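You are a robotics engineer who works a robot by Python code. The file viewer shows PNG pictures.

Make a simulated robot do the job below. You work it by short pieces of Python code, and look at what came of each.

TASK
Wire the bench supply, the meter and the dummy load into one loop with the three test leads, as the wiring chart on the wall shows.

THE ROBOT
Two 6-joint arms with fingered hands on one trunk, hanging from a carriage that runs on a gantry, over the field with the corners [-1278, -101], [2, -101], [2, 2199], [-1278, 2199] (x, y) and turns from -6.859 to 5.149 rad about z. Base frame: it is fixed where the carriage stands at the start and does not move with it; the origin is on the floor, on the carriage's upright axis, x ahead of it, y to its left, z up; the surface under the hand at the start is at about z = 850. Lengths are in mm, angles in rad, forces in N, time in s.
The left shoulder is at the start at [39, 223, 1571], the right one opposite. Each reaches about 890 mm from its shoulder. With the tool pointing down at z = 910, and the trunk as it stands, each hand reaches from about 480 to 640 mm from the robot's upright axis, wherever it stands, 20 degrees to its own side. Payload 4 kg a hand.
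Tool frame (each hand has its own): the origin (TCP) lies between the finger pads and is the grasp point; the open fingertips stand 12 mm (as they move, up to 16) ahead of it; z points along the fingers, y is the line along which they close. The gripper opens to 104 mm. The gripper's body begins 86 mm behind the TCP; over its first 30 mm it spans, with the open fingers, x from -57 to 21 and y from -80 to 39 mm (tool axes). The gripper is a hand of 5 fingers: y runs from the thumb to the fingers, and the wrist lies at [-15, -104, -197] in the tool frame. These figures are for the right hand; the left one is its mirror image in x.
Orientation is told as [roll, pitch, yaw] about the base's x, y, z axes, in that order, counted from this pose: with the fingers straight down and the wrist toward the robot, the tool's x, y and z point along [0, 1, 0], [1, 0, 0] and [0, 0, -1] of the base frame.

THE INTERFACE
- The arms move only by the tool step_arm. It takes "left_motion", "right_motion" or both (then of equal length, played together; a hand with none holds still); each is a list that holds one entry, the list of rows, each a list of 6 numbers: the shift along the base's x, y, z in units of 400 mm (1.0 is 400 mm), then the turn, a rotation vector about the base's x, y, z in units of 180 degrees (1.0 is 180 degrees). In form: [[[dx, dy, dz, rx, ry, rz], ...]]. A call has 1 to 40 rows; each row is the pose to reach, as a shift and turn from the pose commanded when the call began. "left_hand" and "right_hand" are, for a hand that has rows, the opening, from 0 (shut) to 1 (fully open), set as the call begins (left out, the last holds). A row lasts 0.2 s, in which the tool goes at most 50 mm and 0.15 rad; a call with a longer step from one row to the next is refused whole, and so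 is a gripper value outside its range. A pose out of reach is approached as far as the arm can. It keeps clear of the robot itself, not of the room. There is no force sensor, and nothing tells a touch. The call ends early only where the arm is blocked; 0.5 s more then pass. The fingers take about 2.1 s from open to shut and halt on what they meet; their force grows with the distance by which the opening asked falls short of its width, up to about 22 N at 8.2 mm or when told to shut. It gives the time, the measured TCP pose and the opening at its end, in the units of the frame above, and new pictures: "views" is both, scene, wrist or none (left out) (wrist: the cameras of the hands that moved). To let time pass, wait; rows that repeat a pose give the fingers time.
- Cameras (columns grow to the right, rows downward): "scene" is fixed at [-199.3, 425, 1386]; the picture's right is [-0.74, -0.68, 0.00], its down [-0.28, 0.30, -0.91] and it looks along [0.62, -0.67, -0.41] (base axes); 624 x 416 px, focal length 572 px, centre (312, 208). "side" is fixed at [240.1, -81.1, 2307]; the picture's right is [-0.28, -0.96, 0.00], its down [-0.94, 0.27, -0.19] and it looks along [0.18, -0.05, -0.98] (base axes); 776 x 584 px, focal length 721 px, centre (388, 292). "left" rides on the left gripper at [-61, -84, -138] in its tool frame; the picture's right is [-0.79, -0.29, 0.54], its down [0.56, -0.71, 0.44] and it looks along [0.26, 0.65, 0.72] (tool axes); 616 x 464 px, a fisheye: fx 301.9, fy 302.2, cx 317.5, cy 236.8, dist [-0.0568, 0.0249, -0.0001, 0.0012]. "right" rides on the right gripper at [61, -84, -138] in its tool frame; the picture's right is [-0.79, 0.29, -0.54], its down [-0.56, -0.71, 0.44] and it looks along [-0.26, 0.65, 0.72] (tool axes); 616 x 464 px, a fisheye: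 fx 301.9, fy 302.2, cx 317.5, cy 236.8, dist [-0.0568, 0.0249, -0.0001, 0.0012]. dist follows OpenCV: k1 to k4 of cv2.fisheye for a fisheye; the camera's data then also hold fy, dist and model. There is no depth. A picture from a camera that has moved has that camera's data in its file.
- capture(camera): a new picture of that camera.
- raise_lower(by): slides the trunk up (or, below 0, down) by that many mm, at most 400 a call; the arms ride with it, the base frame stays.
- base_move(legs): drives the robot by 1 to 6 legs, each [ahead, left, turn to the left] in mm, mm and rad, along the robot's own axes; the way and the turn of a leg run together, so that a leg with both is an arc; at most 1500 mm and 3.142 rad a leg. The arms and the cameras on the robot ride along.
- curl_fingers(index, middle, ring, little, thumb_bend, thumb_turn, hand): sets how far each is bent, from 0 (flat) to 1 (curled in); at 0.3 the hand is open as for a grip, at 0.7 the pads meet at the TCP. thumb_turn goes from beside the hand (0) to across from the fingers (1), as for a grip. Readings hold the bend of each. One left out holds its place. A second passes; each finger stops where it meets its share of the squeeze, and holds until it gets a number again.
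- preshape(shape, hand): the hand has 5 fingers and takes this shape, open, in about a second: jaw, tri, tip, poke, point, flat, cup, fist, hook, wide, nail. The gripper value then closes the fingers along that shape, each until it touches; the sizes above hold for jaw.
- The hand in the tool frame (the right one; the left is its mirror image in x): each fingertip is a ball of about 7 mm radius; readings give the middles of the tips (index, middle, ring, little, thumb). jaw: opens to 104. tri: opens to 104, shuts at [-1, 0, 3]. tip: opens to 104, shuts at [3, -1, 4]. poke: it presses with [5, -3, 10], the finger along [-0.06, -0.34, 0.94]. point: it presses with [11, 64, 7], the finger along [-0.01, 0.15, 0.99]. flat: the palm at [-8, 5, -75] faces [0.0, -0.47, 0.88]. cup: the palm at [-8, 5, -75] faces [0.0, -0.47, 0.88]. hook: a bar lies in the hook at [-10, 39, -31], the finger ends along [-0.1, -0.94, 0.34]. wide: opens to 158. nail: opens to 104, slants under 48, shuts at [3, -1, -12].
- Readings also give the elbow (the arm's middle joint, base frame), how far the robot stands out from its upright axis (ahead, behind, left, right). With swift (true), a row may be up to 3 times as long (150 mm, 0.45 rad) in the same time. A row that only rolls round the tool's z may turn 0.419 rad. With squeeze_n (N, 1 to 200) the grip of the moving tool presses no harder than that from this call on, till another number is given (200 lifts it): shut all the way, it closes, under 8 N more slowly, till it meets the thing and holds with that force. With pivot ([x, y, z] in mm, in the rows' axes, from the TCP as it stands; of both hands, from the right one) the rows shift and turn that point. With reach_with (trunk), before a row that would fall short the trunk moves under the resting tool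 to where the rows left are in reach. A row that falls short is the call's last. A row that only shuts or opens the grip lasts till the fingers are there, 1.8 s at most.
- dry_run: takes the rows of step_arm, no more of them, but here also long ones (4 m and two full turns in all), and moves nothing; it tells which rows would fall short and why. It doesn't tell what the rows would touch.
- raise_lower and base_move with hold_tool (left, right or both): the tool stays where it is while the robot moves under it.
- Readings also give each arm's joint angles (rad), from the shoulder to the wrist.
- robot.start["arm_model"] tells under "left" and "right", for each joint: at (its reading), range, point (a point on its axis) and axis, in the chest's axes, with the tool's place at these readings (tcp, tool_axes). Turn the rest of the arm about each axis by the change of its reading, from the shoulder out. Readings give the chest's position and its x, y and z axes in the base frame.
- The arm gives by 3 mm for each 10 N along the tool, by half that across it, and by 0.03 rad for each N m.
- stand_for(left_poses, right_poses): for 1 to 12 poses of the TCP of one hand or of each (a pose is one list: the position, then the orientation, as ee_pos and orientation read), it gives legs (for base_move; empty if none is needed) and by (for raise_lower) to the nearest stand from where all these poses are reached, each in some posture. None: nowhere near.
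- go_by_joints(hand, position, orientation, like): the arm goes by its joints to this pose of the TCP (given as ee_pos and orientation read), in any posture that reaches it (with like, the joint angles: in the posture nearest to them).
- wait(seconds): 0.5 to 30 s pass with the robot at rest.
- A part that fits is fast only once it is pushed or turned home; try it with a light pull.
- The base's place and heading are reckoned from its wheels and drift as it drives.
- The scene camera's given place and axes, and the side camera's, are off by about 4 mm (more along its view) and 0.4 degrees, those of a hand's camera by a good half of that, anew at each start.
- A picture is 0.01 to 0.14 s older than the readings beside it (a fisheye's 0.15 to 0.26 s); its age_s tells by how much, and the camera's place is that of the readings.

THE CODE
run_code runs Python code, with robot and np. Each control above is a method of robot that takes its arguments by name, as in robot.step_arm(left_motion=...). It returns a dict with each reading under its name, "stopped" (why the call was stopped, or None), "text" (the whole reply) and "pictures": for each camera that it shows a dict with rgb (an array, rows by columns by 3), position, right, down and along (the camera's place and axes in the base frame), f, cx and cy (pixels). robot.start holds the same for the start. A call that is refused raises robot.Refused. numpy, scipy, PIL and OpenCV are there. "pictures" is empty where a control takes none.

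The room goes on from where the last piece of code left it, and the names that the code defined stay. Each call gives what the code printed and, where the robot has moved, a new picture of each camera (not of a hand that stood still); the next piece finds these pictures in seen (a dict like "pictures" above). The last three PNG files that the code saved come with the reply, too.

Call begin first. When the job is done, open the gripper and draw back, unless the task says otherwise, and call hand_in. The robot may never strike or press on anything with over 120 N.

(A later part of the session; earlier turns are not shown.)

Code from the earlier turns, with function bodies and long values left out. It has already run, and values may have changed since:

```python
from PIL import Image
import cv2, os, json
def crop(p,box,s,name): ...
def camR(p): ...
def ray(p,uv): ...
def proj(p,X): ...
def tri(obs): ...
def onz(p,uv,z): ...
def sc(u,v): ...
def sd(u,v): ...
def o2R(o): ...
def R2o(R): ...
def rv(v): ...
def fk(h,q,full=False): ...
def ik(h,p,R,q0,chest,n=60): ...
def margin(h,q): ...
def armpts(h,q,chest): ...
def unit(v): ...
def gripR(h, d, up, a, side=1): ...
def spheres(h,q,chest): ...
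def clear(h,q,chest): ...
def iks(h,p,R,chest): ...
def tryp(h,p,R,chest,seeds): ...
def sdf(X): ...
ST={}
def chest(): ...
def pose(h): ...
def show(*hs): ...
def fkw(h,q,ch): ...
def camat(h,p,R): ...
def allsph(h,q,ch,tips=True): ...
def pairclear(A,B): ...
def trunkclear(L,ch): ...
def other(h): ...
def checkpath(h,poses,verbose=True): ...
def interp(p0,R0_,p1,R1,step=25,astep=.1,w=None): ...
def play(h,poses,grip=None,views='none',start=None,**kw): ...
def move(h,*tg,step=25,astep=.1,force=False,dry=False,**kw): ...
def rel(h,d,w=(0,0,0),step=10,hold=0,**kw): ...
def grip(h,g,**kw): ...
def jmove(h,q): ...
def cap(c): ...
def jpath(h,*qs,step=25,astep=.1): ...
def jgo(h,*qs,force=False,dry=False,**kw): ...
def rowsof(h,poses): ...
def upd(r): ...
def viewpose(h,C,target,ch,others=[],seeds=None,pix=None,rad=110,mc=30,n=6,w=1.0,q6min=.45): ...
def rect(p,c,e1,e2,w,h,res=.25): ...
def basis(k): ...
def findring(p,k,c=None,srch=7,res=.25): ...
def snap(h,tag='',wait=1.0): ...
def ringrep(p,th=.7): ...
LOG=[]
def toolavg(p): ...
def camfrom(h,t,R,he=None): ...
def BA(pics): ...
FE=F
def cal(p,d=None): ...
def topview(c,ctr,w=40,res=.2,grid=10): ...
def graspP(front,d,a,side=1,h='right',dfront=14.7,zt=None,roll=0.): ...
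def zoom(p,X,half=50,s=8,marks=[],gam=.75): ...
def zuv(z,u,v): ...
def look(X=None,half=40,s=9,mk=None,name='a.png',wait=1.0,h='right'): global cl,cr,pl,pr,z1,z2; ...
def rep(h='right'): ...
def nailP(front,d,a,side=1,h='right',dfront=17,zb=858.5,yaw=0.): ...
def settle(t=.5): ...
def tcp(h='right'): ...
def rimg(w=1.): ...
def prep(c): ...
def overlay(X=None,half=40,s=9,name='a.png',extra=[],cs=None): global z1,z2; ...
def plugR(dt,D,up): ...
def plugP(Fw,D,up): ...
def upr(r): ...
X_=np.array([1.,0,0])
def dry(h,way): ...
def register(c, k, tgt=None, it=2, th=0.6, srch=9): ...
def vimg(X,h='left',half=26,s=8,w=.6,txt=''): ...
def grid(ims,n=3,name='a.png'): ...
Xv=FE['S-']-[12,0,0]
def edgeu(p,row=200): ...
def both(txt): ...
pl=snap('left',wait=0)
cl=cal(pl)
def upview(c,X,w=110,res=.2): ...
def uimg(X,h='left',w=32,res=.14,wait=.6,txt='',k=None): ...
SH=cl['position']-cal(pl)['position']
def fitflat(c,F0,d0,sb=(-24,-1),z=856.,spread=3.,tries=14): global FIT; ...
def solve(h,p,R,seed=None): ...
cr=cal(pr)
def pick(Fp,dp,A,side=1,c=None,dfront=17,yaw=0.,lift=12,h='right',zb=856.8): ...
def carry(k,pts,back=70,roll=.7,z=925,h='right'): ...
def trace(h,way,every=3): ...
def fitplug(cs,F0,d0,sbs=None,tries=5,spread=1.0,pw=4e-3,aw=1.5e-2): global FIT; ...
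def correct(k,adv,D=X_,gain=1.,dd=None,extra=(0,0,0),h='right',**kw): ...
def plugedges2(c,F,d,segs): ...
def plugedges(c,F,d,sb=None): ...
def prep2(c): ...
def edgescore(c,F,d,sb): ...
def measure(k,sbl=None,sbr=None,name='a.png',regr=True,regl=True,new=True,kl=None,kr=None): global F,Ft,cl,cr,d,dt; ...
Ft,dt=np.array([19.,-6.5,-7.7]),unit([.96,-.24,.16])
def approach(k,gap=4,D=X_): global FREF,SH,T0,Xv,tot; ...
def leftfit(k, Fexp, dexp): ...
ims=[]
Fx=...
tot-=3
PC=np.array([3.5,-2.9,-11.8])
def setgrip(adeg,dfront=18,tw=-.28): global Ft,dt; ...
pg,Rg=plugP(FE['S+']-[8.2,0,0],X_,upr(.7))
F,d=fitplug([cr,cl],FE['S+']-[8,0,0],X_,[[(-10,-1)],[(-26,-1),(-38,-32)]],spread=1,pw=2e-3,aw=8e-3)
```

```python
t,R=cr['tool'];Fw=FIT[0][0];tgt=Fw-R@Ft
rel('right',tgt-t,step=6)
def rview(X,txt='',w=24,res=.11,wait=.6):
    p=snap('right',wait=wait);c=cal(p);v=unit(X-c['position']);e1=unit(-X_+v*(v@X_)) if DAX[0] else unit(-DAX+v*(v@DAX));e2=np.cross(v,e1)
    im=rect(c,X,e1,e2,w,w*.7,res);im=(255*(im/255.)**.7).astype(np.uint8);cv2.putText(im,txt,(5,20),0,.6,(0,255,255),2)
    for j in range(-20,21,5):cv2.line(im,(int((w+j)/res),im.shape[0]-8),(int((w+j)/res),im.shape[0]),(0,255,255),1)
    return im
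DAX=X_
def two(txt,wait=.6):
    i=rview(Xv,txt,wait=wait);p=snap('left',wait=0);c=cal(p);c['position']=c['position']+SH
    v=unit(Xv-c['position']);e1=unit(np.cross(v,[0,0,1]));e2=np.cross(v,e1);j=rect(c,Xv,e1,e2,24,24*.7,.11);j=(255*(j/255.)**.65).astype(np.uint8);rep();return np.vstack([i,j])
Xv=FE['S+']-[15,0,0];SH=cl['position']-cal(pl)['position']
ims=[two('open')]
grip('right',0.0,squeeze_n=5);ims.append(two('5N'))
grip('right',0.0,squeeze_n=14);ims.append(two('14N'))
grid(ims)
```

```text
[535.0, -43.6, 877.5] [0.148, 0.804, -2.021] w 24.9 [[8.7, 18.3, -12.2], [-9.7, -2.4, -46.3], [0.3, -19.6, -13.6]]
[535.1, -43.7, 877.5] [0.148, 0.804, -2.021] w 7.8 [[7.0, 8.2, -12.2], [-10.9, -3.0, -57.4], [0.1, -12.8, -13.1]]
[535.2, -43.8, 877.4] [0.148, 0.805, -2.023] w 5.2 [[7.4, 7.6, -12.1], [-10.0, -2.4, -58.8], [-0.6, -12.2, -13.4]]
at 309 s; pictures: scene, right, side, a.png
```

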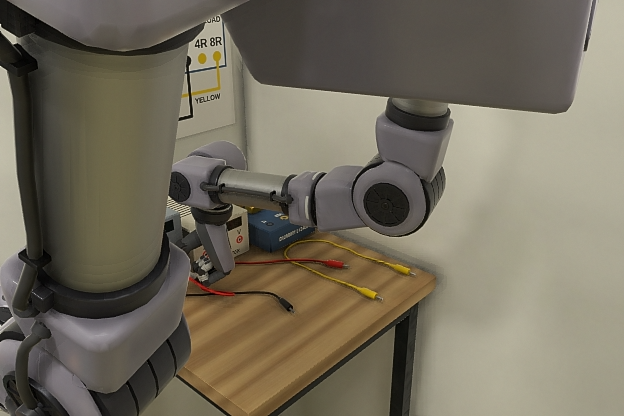

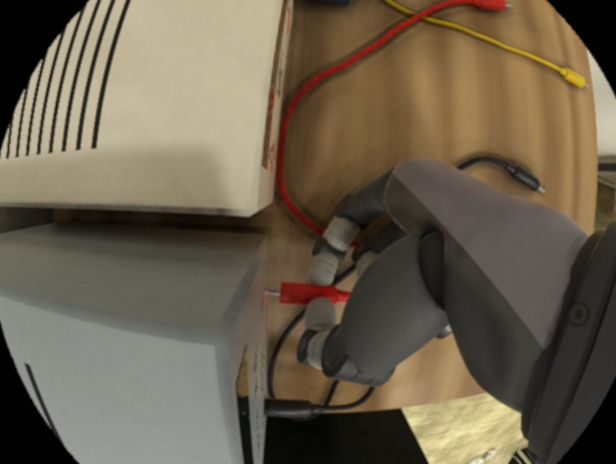

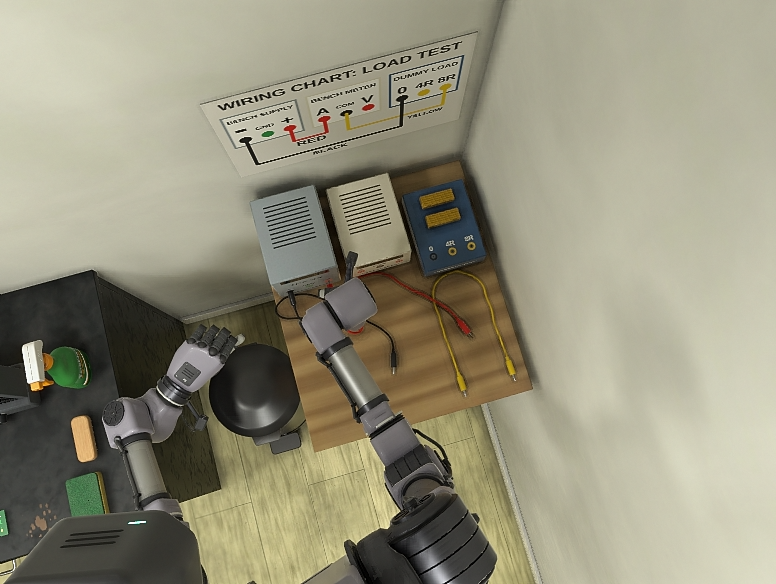

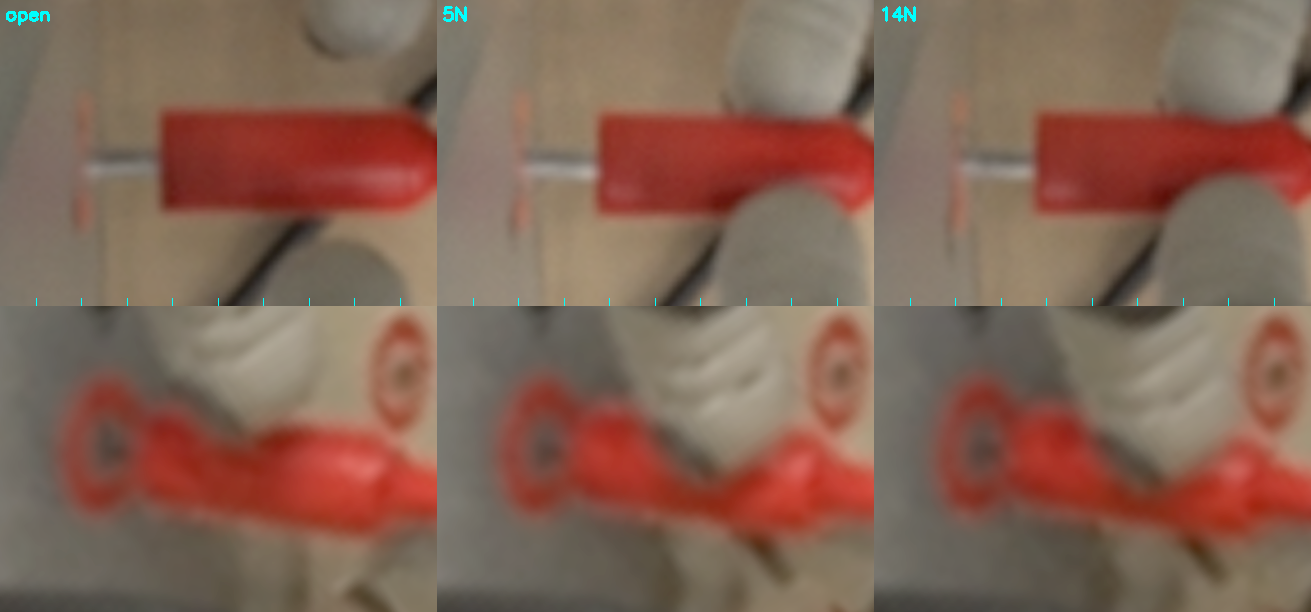

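```python
def wig(adv,r=.8,cyc=2,D=X_,bias=(0,0,0),h='right',n=6):
    p,R=pose(h);e1=unit(np.cross(D,[0,1,0]) if abs(D[1])<.5 else np.cross(D,[1,0,0]));e2=np.cross(D,e1);N=n*cyc;poses=[]
    for i in range(1,N+1):
        an=2*np.pi*i/n;poses.append((p+(D*adv+np.array(bias))*i/N+r*(np.cos(an)*e1+np.sin(an)*e2),R))
    poses.append((p+D*adv+np.array(bias),R));return play(h,poses)
ims=[];tot=0
for adv,b in((5,(0,-.3,.5)),(4,(0,0,.3)),(4,(0,0,0))):
    wig(adv,bias=b);tot+=adv;ims.append(two(str(tot)))
grid(ims)
```

```text
[538.3, -45.6, 876.1] [0.148, 0.803, -2.024] w 5.2 [[7.4, 7.6, -12.1], [-10.0, -2.4, -58.8], [-0.4, -11.8, -12.4]]
[540.7, -44.4, 876.3] [0.153, 0.805, -2.025] w 5.7 [[7.4, 7.6, -12.1], [-10.0, -2.4, -58.8], [-2.2, -11.6, -13.7]]
[543.8, -45.0, 874.2] [0.149, 0.801, -2.031] w 6.0 [[6.8, 6.9, -13.2], [-10.0, -2.4, -58.8], [-3.4, -11.2, -15.2]]
at 320 s; pictures: scene, right, side, a.png
```

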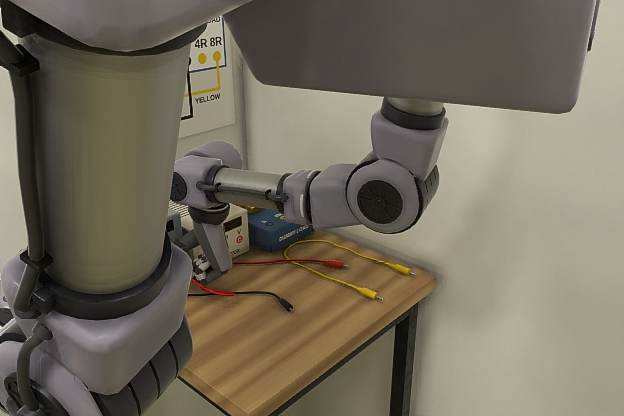

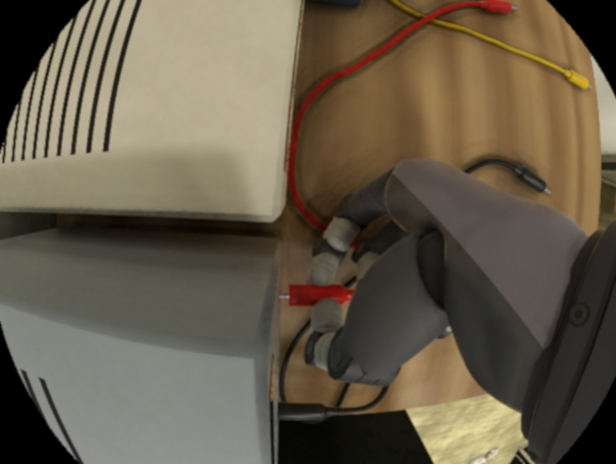

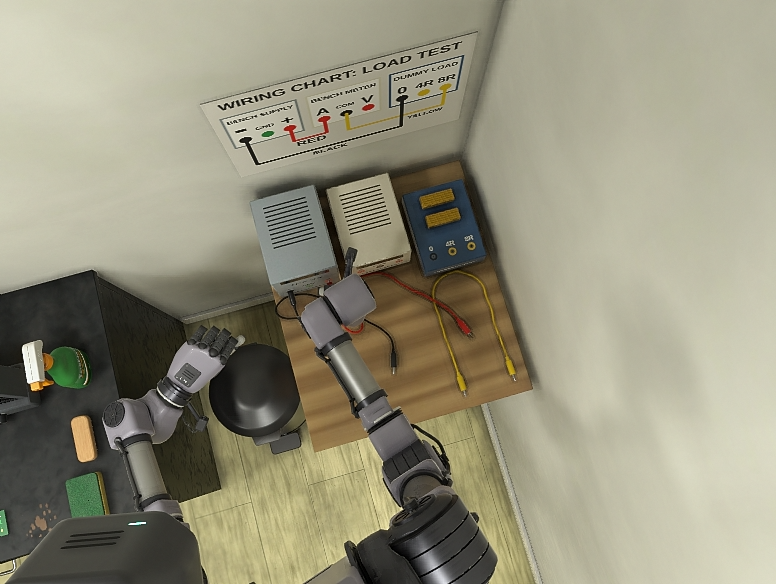

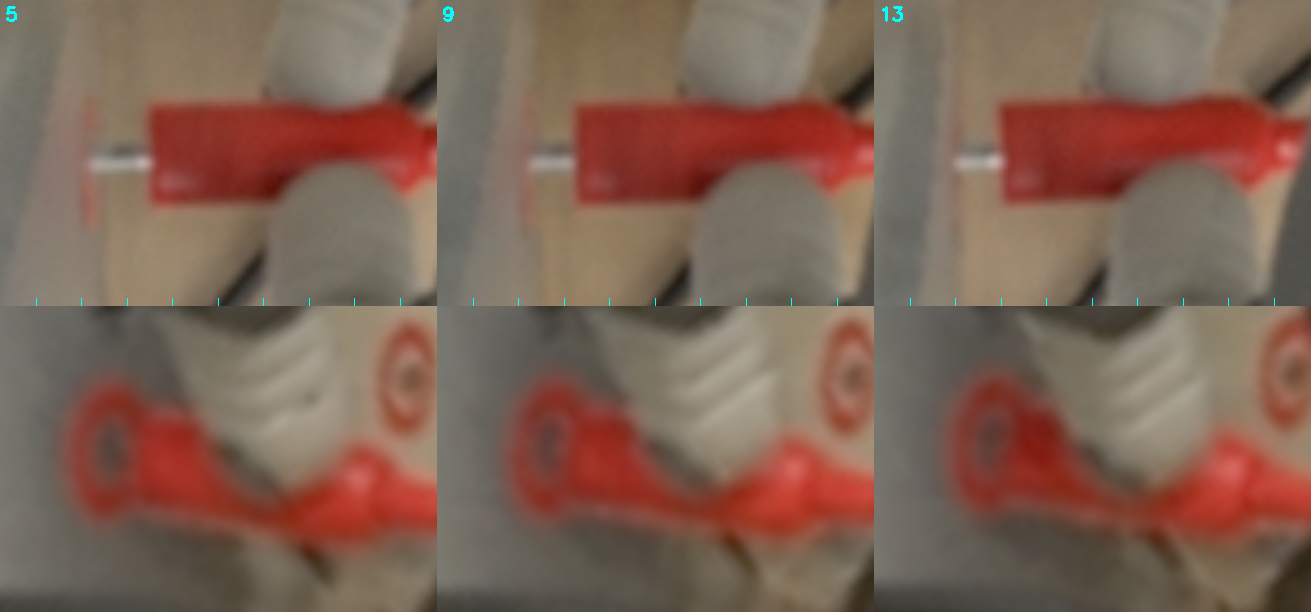

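```python
grip('right',0.0,squeeze_n=22);ims=[]
wig(0,r=.5,cyc=1,bias=(0,.6,1.5));ims.append(two('up'))
wig(0,r=.5,cyc=1,bias=(0,.3,1.2));ims.append(two('up2'))
wig(3,r=.6,cyc=1,bias=(0,0,.6));tot+=3;ims.append(two(str(tot)))
grid(ims)
```

```text
[542.1, -44.4, 876.0] [0.143, 0.8, -2.032] w 4.5 [[7.1, 7.3, -11.6], [-10.0, -2.4, -58.8], [-2.8, -9.8, -13.7]]
[542.1, -44.4, 876.1] [0.143, 0.8, -2.032] w 4.4 [[7.1, 7.3, -11.6], [-10.0, -2.4, -58.8], [-2.8, -9.8, -13.7]]
[544.8, -45.0, 876.6] [0.144, 0.801, -2.036] w 4.4 [[7.1, 7.3, -11.6], [-10.0, -2.4, -58.8], [-2.8, -9.8, -13.7]]
at 327 s; pictures: scene, side, a.png
```

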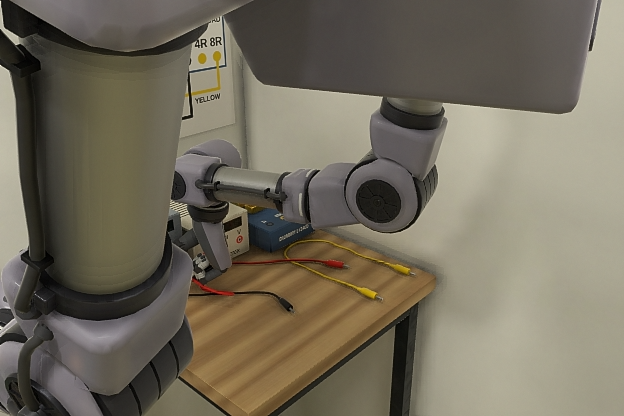

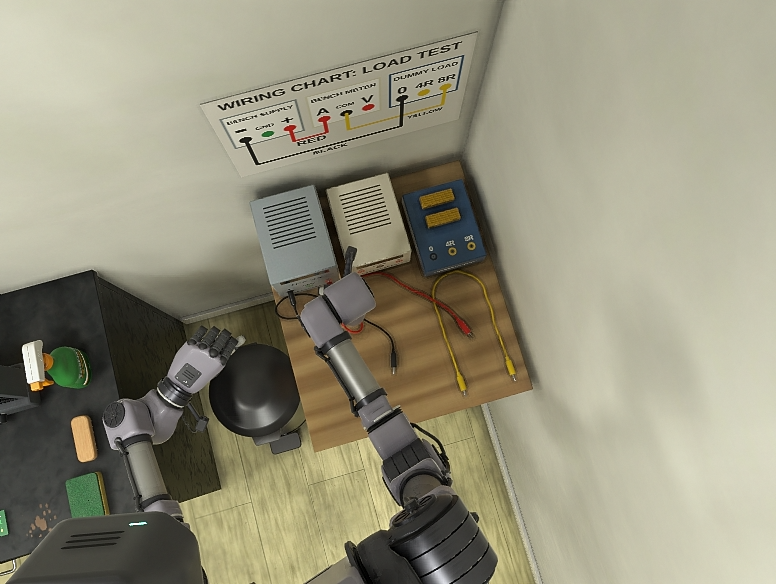

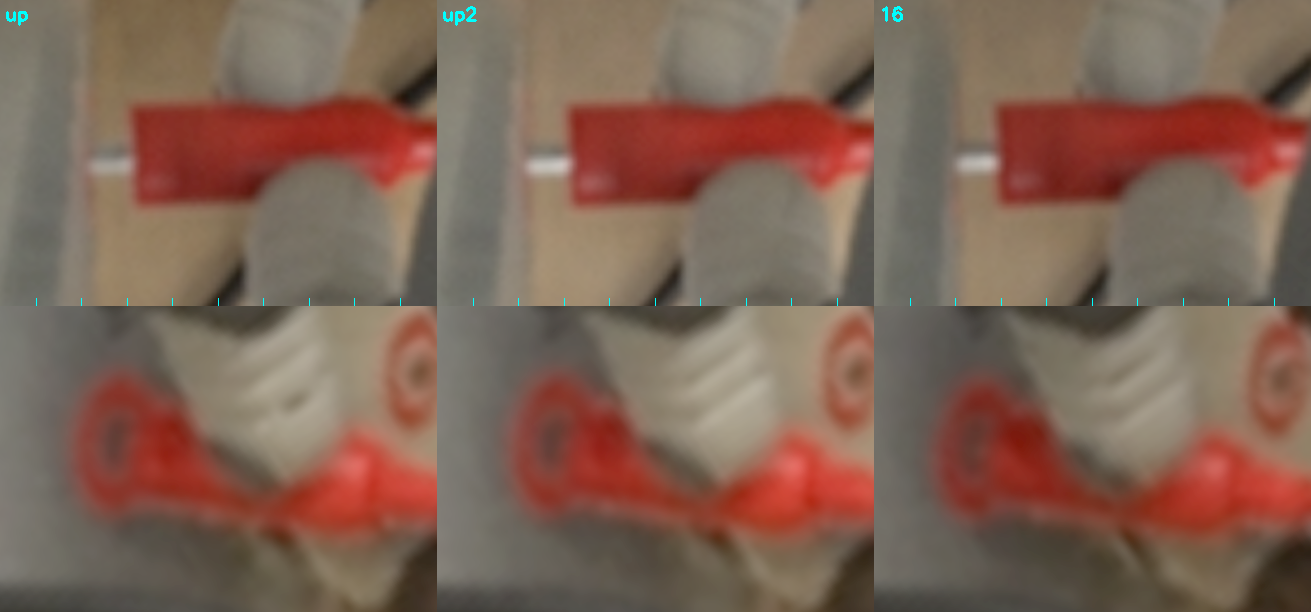

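```python
rel('right',[-8,-.5,-1.5],step=3);ims=[two('relax')]
grip('right',0.2);ims.append(two('open'))
def regrip(k,gap,adeg=28,tw=-.2,dfront=18,roll=.7,D=X_,up=None):
    setgrip(adeg,dfront,tw);pg,Rg=plugP(FE[k]-D*gap,D,upr(roll) if up is None else up)
    t,R=tcp();t=(t+toolavg(LOG[-2])[0])/2;print('  regrip shift',pg-t);play('right',interp(t,R,pg,Rg,3,.04),start=(t,R))
regrip('S+',4.7);ims.append(two('placed'))
grid(ims)
```

```text
[542.4, -44.5, 877.2] [0.15, 0.803, -2.029] w 3.6 [[6.4, 8.3, -10.8], [-10.0, -2.4, -58.8], [-2.8, -9.8, -13.7]]
[544.6, -44.6, 879.3] [0.155, 0.803, -2.02] w 20.7 [[6.3, 17.3, -12.3], [-9.7, -4.0, -46.3], [0.8, -17.9, -13.3]]
  regrip shift [-4.07 -0.41 -3.15]
[540.3, -45.1, 875.3] [0.28, 0.789, -1.861] w 20.7 [[6.3, 17.3, -12.3], [-9.7, -4.0, -46.3], [0.8, -17.9, -13.3]]
at 334 s; pictures: scene, right, side, a.png
```

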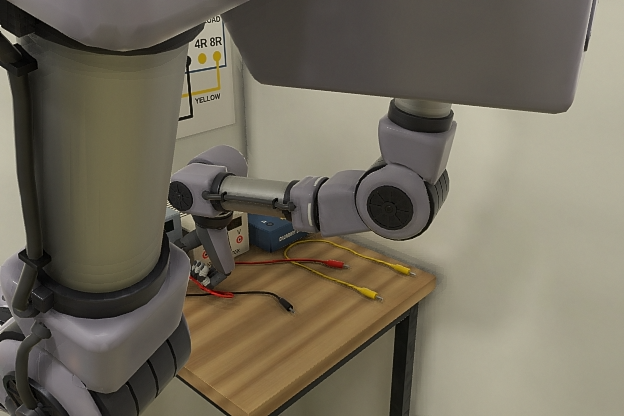

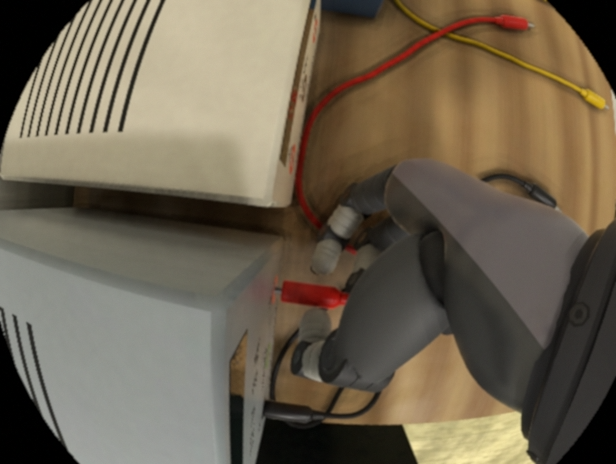

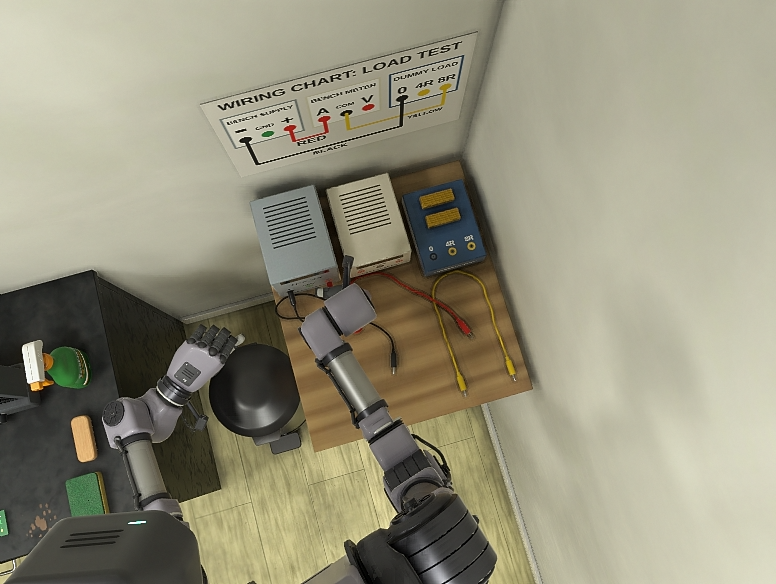

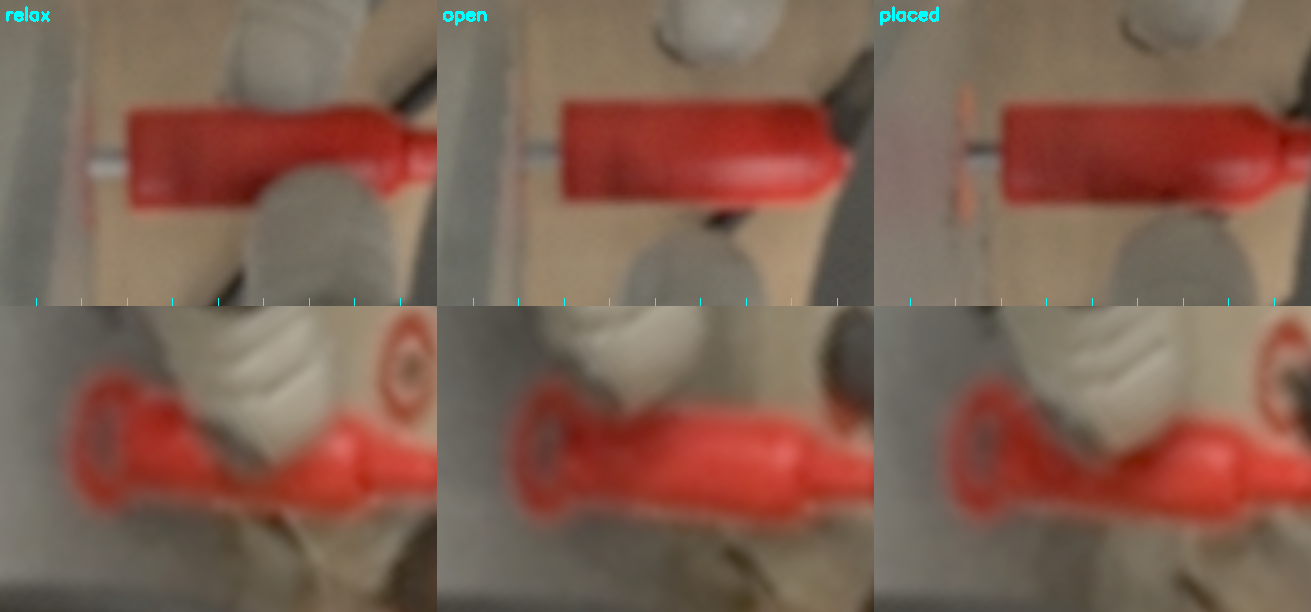

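```python
rel('right',[0,.3,.8]);grip('right',0.0,squeeze_n=18);ims=[two('closed')];tot=0
for adv in(5,4):
    wig(adv,r=.6,cyc=1,bias=(0,.08*adv,.3*adv));tot+=adv;ims.append(two(str(tot)))
grid(ims)
```

```text
[540.3, -44.5, 876.7] [0.278, 0.784, -1.864] w 5.4 [[6.6, 7.6, -11.4], [-10.5, -2.9, -57.7], [0.5, -11.8, -14.1]]
[541.9, -43.0, 876.6] [0.27, 0.785, -1.871] w 5.1 [[6.6, 7.6, -11.4], [-10.2, -1.2, -59.4], [-1.6, -10.9, -13.8]]
[541.8, -44.0, 875.5] [0.268, 0.783, -1.872] w 5.9 [[6.6, 7.6, -11.4], [-10.2, -1.2, -59.4], [-1.6, -10.9, -13.8]]
at 346 s; pictures: scene, right, side, a.png
```

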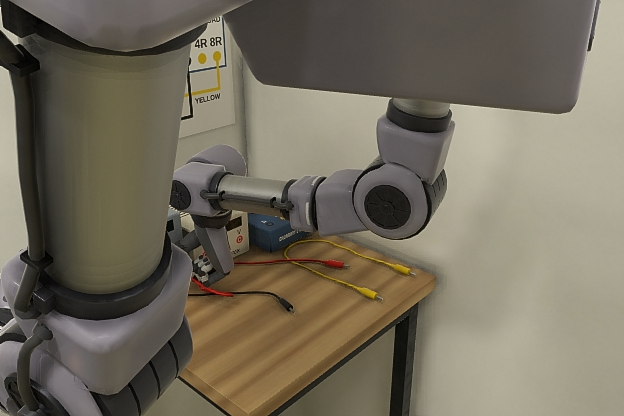

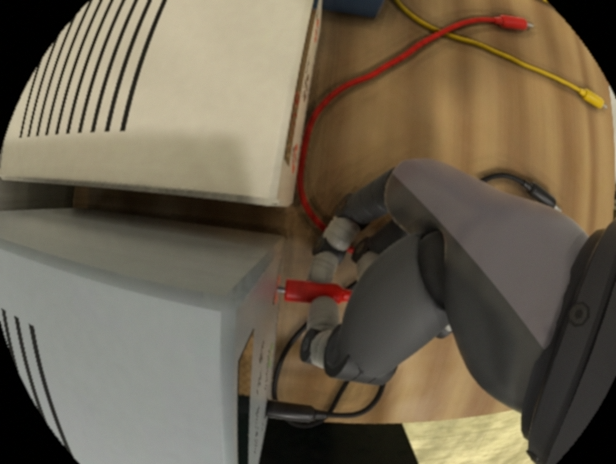

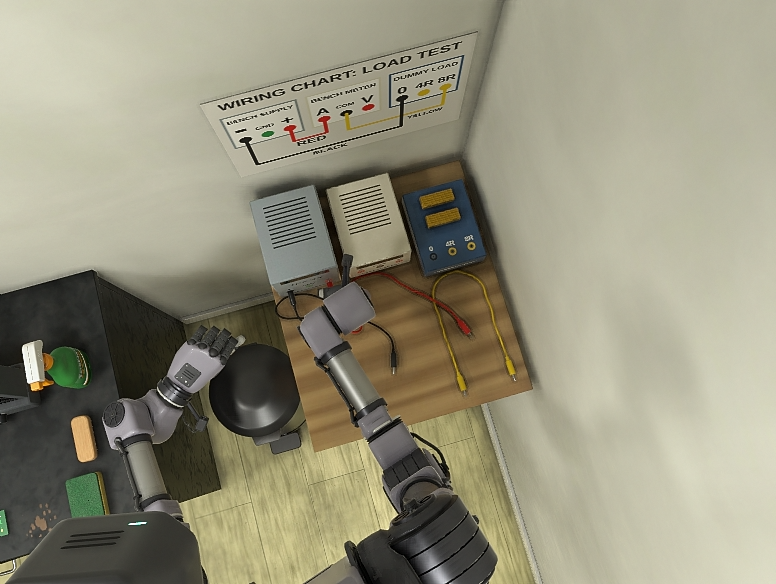

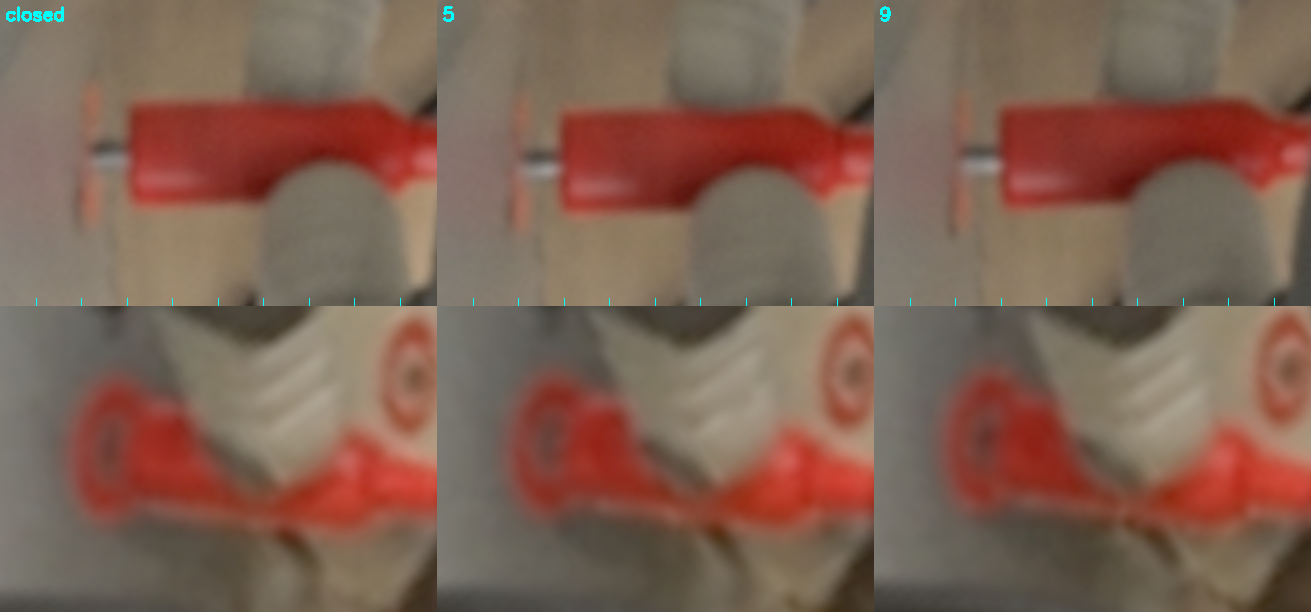

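```python
rel('right',[-8,-.6,-2.4],step=3);grip('right',0.22);ims=[two('open')]
regrip('S+',4.2,adeg=26,tw=-.44,dfront=18);ims.append(two('placed'))
grip('right',0.0,squeeze_n=18);ims.append(two('closed'));tot=0
grid(ims)
```

```text
[541.2, -43.7, 875.8] [0.278, 0.788, -1.86] w 23.8 [[8.1, 18.2, -11.7], [-10.1, -4.0, -47.3], [-0.5, -19.5, -12.5]]
  regrip shift [-1.21 -0.14  1.31]
[539.6, -42.7, 878.8] [-0.058, 0.787, -2.238] w 23.8 [[8.1, 18.2, -11.7], [-10.1, -4.0, -47.3], [-0.5, -19.5, -12.5]]
[539.9, -43.2, 877.6] [-0.058, 0.789, -2.238] w 5.7 [[7.0, 7.1, -11.9], [-9.8, -4.7, -57.1], [-0.6, -13.0, -12.7]]
at 353 s; pictures: scene, right, side, a.png
```

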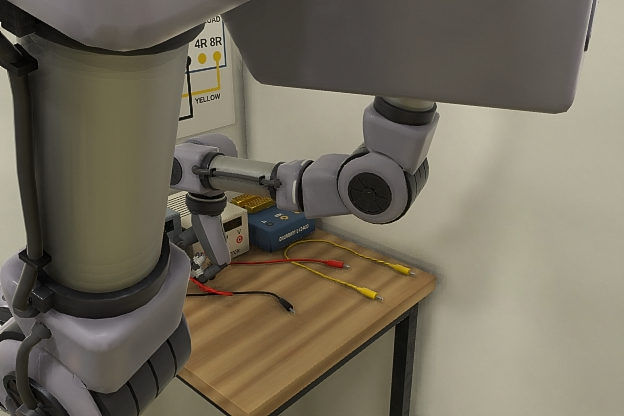

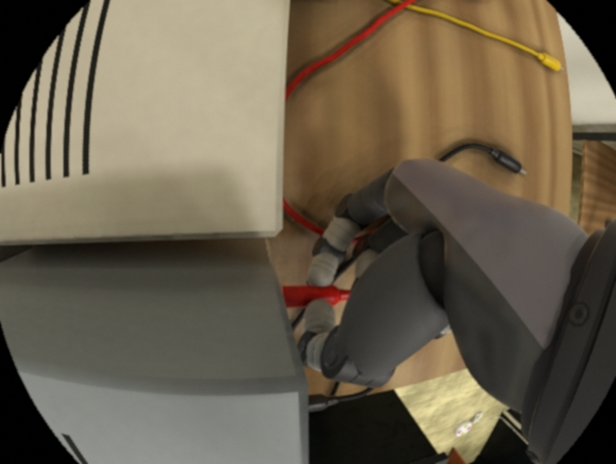

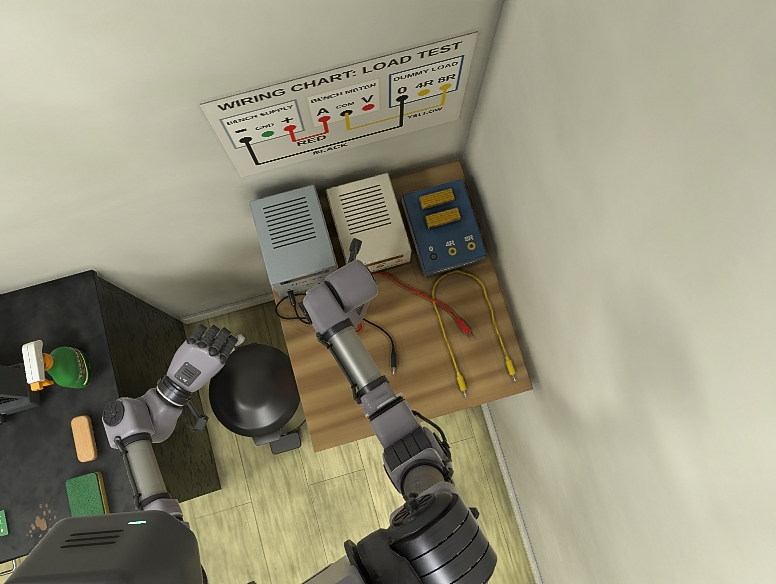

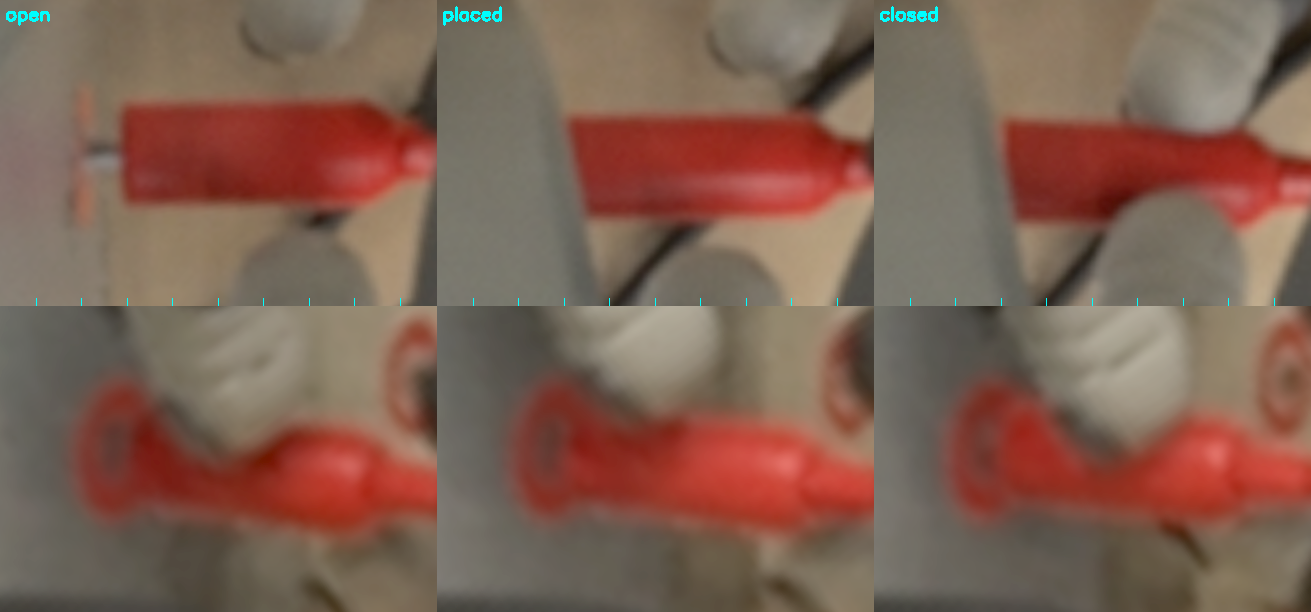

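```python
ims=[]
for adv,b in((4,.1),(4,.2),(3,.25)):
    wig(adv,r=.6,cyc=1,bias=(0,0,b*adv));tot+=adv;ims.append(two(str(tot)))
grid(ims)
```

```text
[540.5, -44.7, 877.1] [-0.059, 0.787, -2.241] w 4.7 [[7.0, 7.1, -11.9], [-10.5, -3.5, -58.3], [-1.4, -12.4, -12.5]]
[542.1, -44.5, 877.2] [-0.064, 0.785, -2.242] w 4.1 [[7.0, 7.1, -11.9], [-10.5, -3.5, -58.3], [-2.5, -12.3, -14.3]]
[543.6, -42.7, 878.1] [-0.065, 0.786, -2.242] w 4.2 [[7.0, 7.1, -11.9], [-10.5, -3.5, -58.3], [-0.6, -11.6, -13.6]]
at 359 s; pictures: scene, right, side, a.png
```

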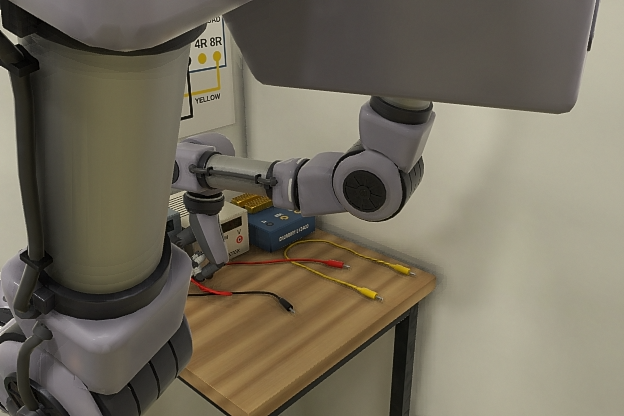

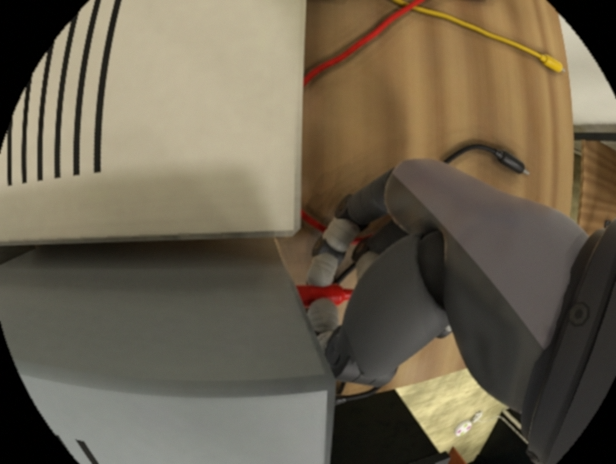

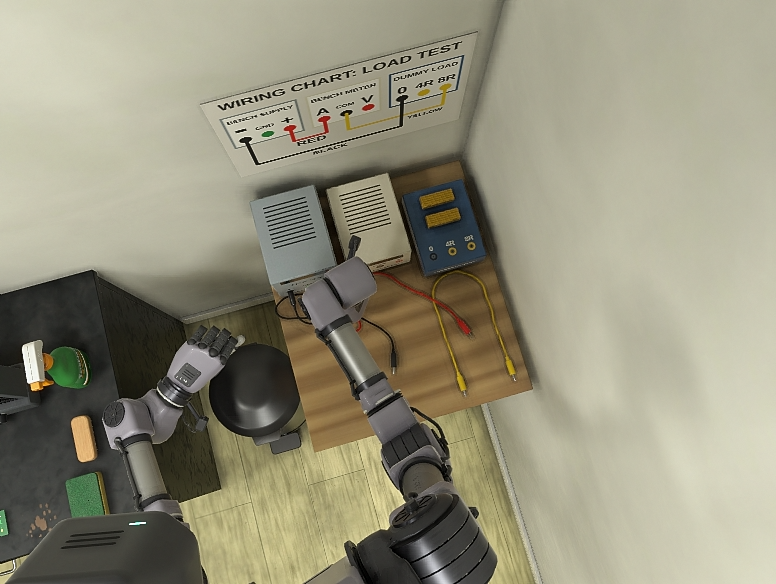

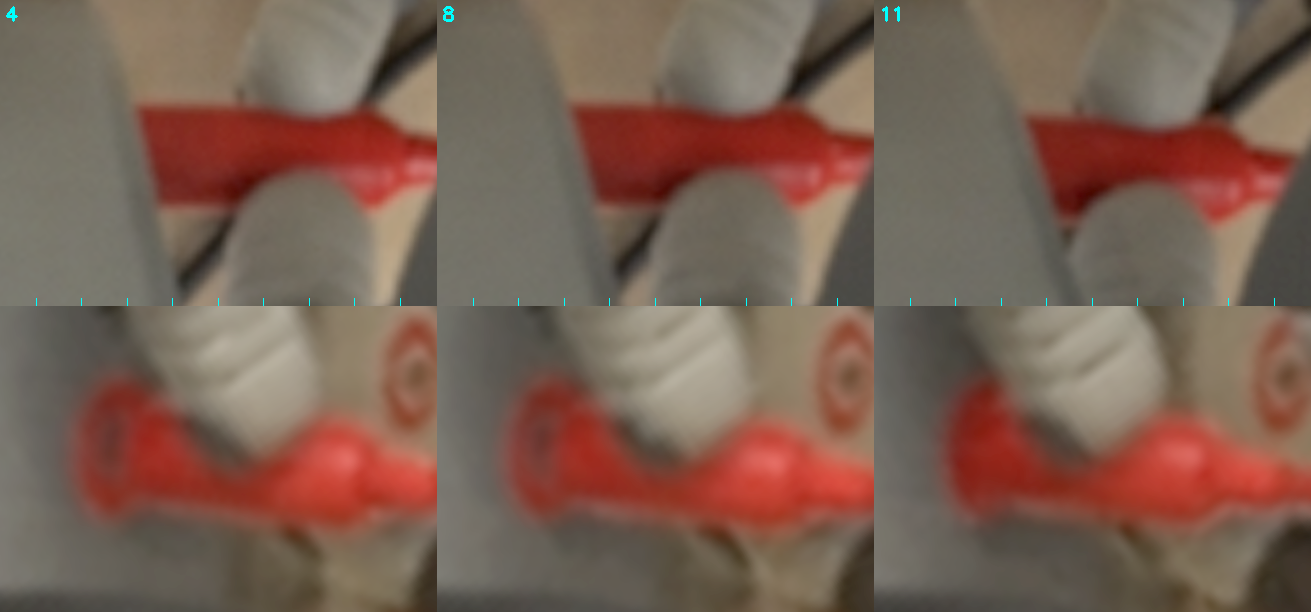

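```python
wig(2,r=.5,cyc=1);ims=[two('13')]
rel('right',[-7.5,0,-1.6],step=3);grip('right',0.24);ims.append(two('open'))
rel('right',upr(.7)*25+[-3,0,0],step=6);rel('right',[-25,0,10],step=15);ims.append(two('away'))
grid(ims)
```

```text
[546.1, -44.2, 877.0] [-0.065, 0.786, -2.242] w 4.1 [[7.0, 7.1, -11.9], [-10.5, -3.5, -58.3], [-0.6, -11.6, -13.6]]
[544.4, -44.1, 878.0] [-0.056, 0.786, -2.237] w 26.5 [[8.3, 19.1, -12.0], [-9.4, -3.9, -47.9], [1.3, -20.9, -13.5]]
[517.2, -59.5, 906.7] [-0.058, 0.786, -2.239] w 26.0 [[8.3, 19.1, -12.0], [-9.4, -3.9, -47.9], [0.5, -21.4, -12.7]]
at 367 s; pictures: scene, right, side, a.png
```

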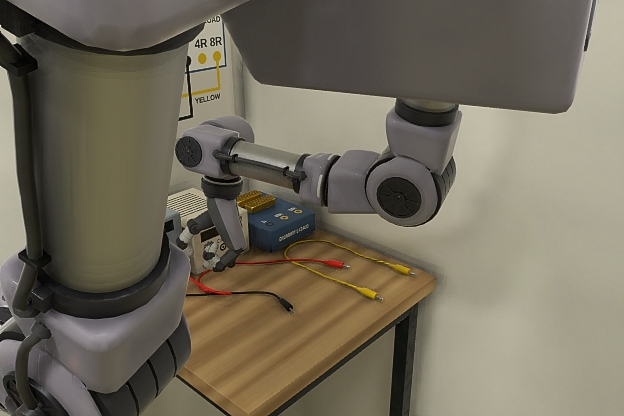

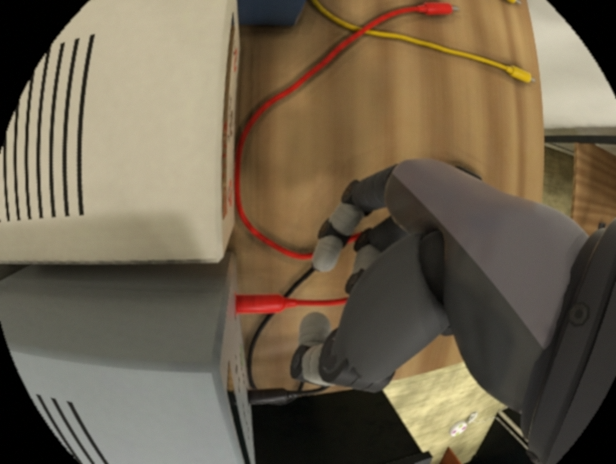

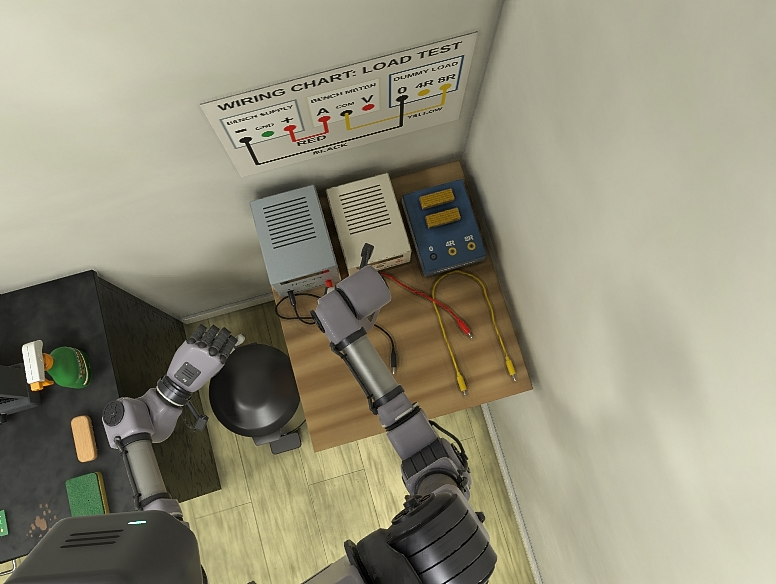

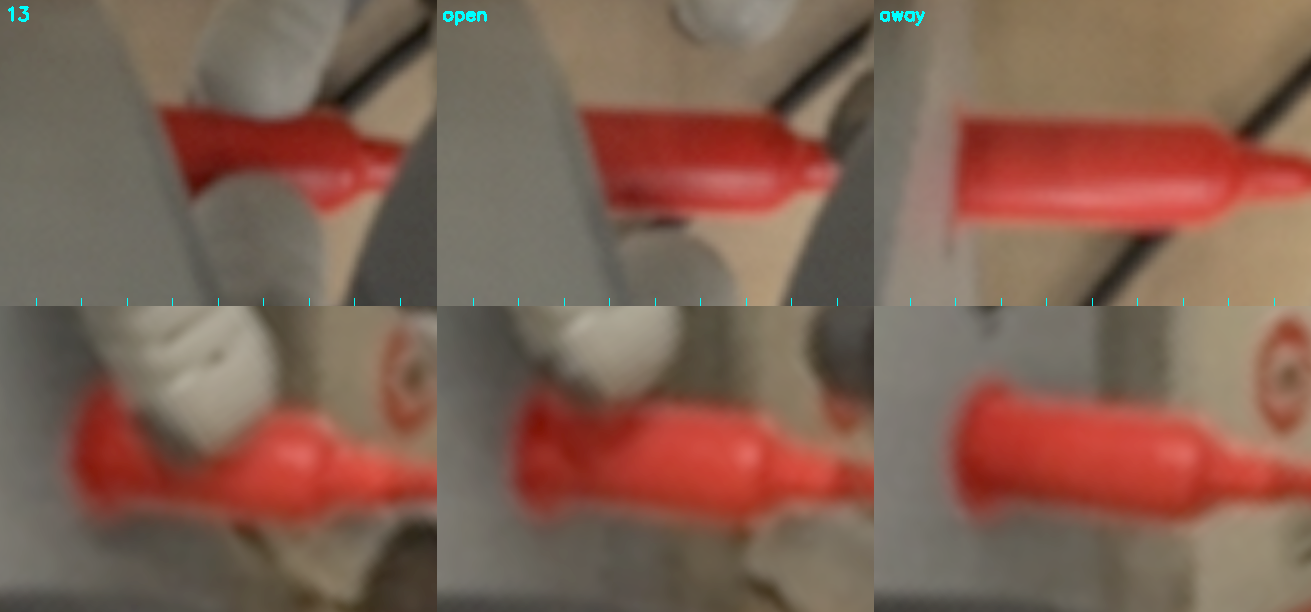

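```python
def mapview(c,name='a.png',z=853,res=.45):
    ctr=np.array([420,-160,z]);im=rect(c,ctr,[0,-1,0],[-1,0,0],250,190,res);im=(255*(im/255.)**.8).astype(np.uint8)
    for y in range(-400,91,50):
        u=int((ctr[1]-y+250)/res);cv2.putText(im,str(y),(u-15,im.shape[0]-4),0,.45,(0,255,255),1)
        for x in range(250,601,50):
            v=int((ctr[0]-x+190)/res);cv2.circle(im,(u,v),2,(0,255,255),-1)
            if y==50:cv2.putText(im,str(x),(2,v+4),0,.45,(0,255,255),1)
    if name:Image.fromarray(im).save(name)
    return im
def overview(C=(400,-140,1200),tg=(420,-150,850)):
    VL=viewpose('right',np.array(C),tg,chest(),[allsph('left',ST['left_joint angles'],chest())],seeds=[ST['right_joint angles'],[0,.2,0,2,0,-1.4,1.]],pix=(170,230),rad=30,mc=40)
    print(VL[0]);return VL[0][1]
rel('right',[-40,0,70],step=20)
qo=overview();poses=jpath('right',qo);print(min(p[2] for p,R in poses));jgo('right',qo)
pr=snap('right');cr=cal(pr);mapview(cr)
```

```text
(np.float64(0.0018353970217864786), array([-0.15,  0.62,  0.  ,  2.16,  0.33, -1.65, -0.04]))
980.3823720042167
  path right: n 28 err 0.0000 margin 0.22 clear 40 arms 171 dq 0.11 [-0.15  0.62  0.    2.16  0.33 -1.65 -0.04]
at 376 s; pictures: scene, right, side, a.png
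```

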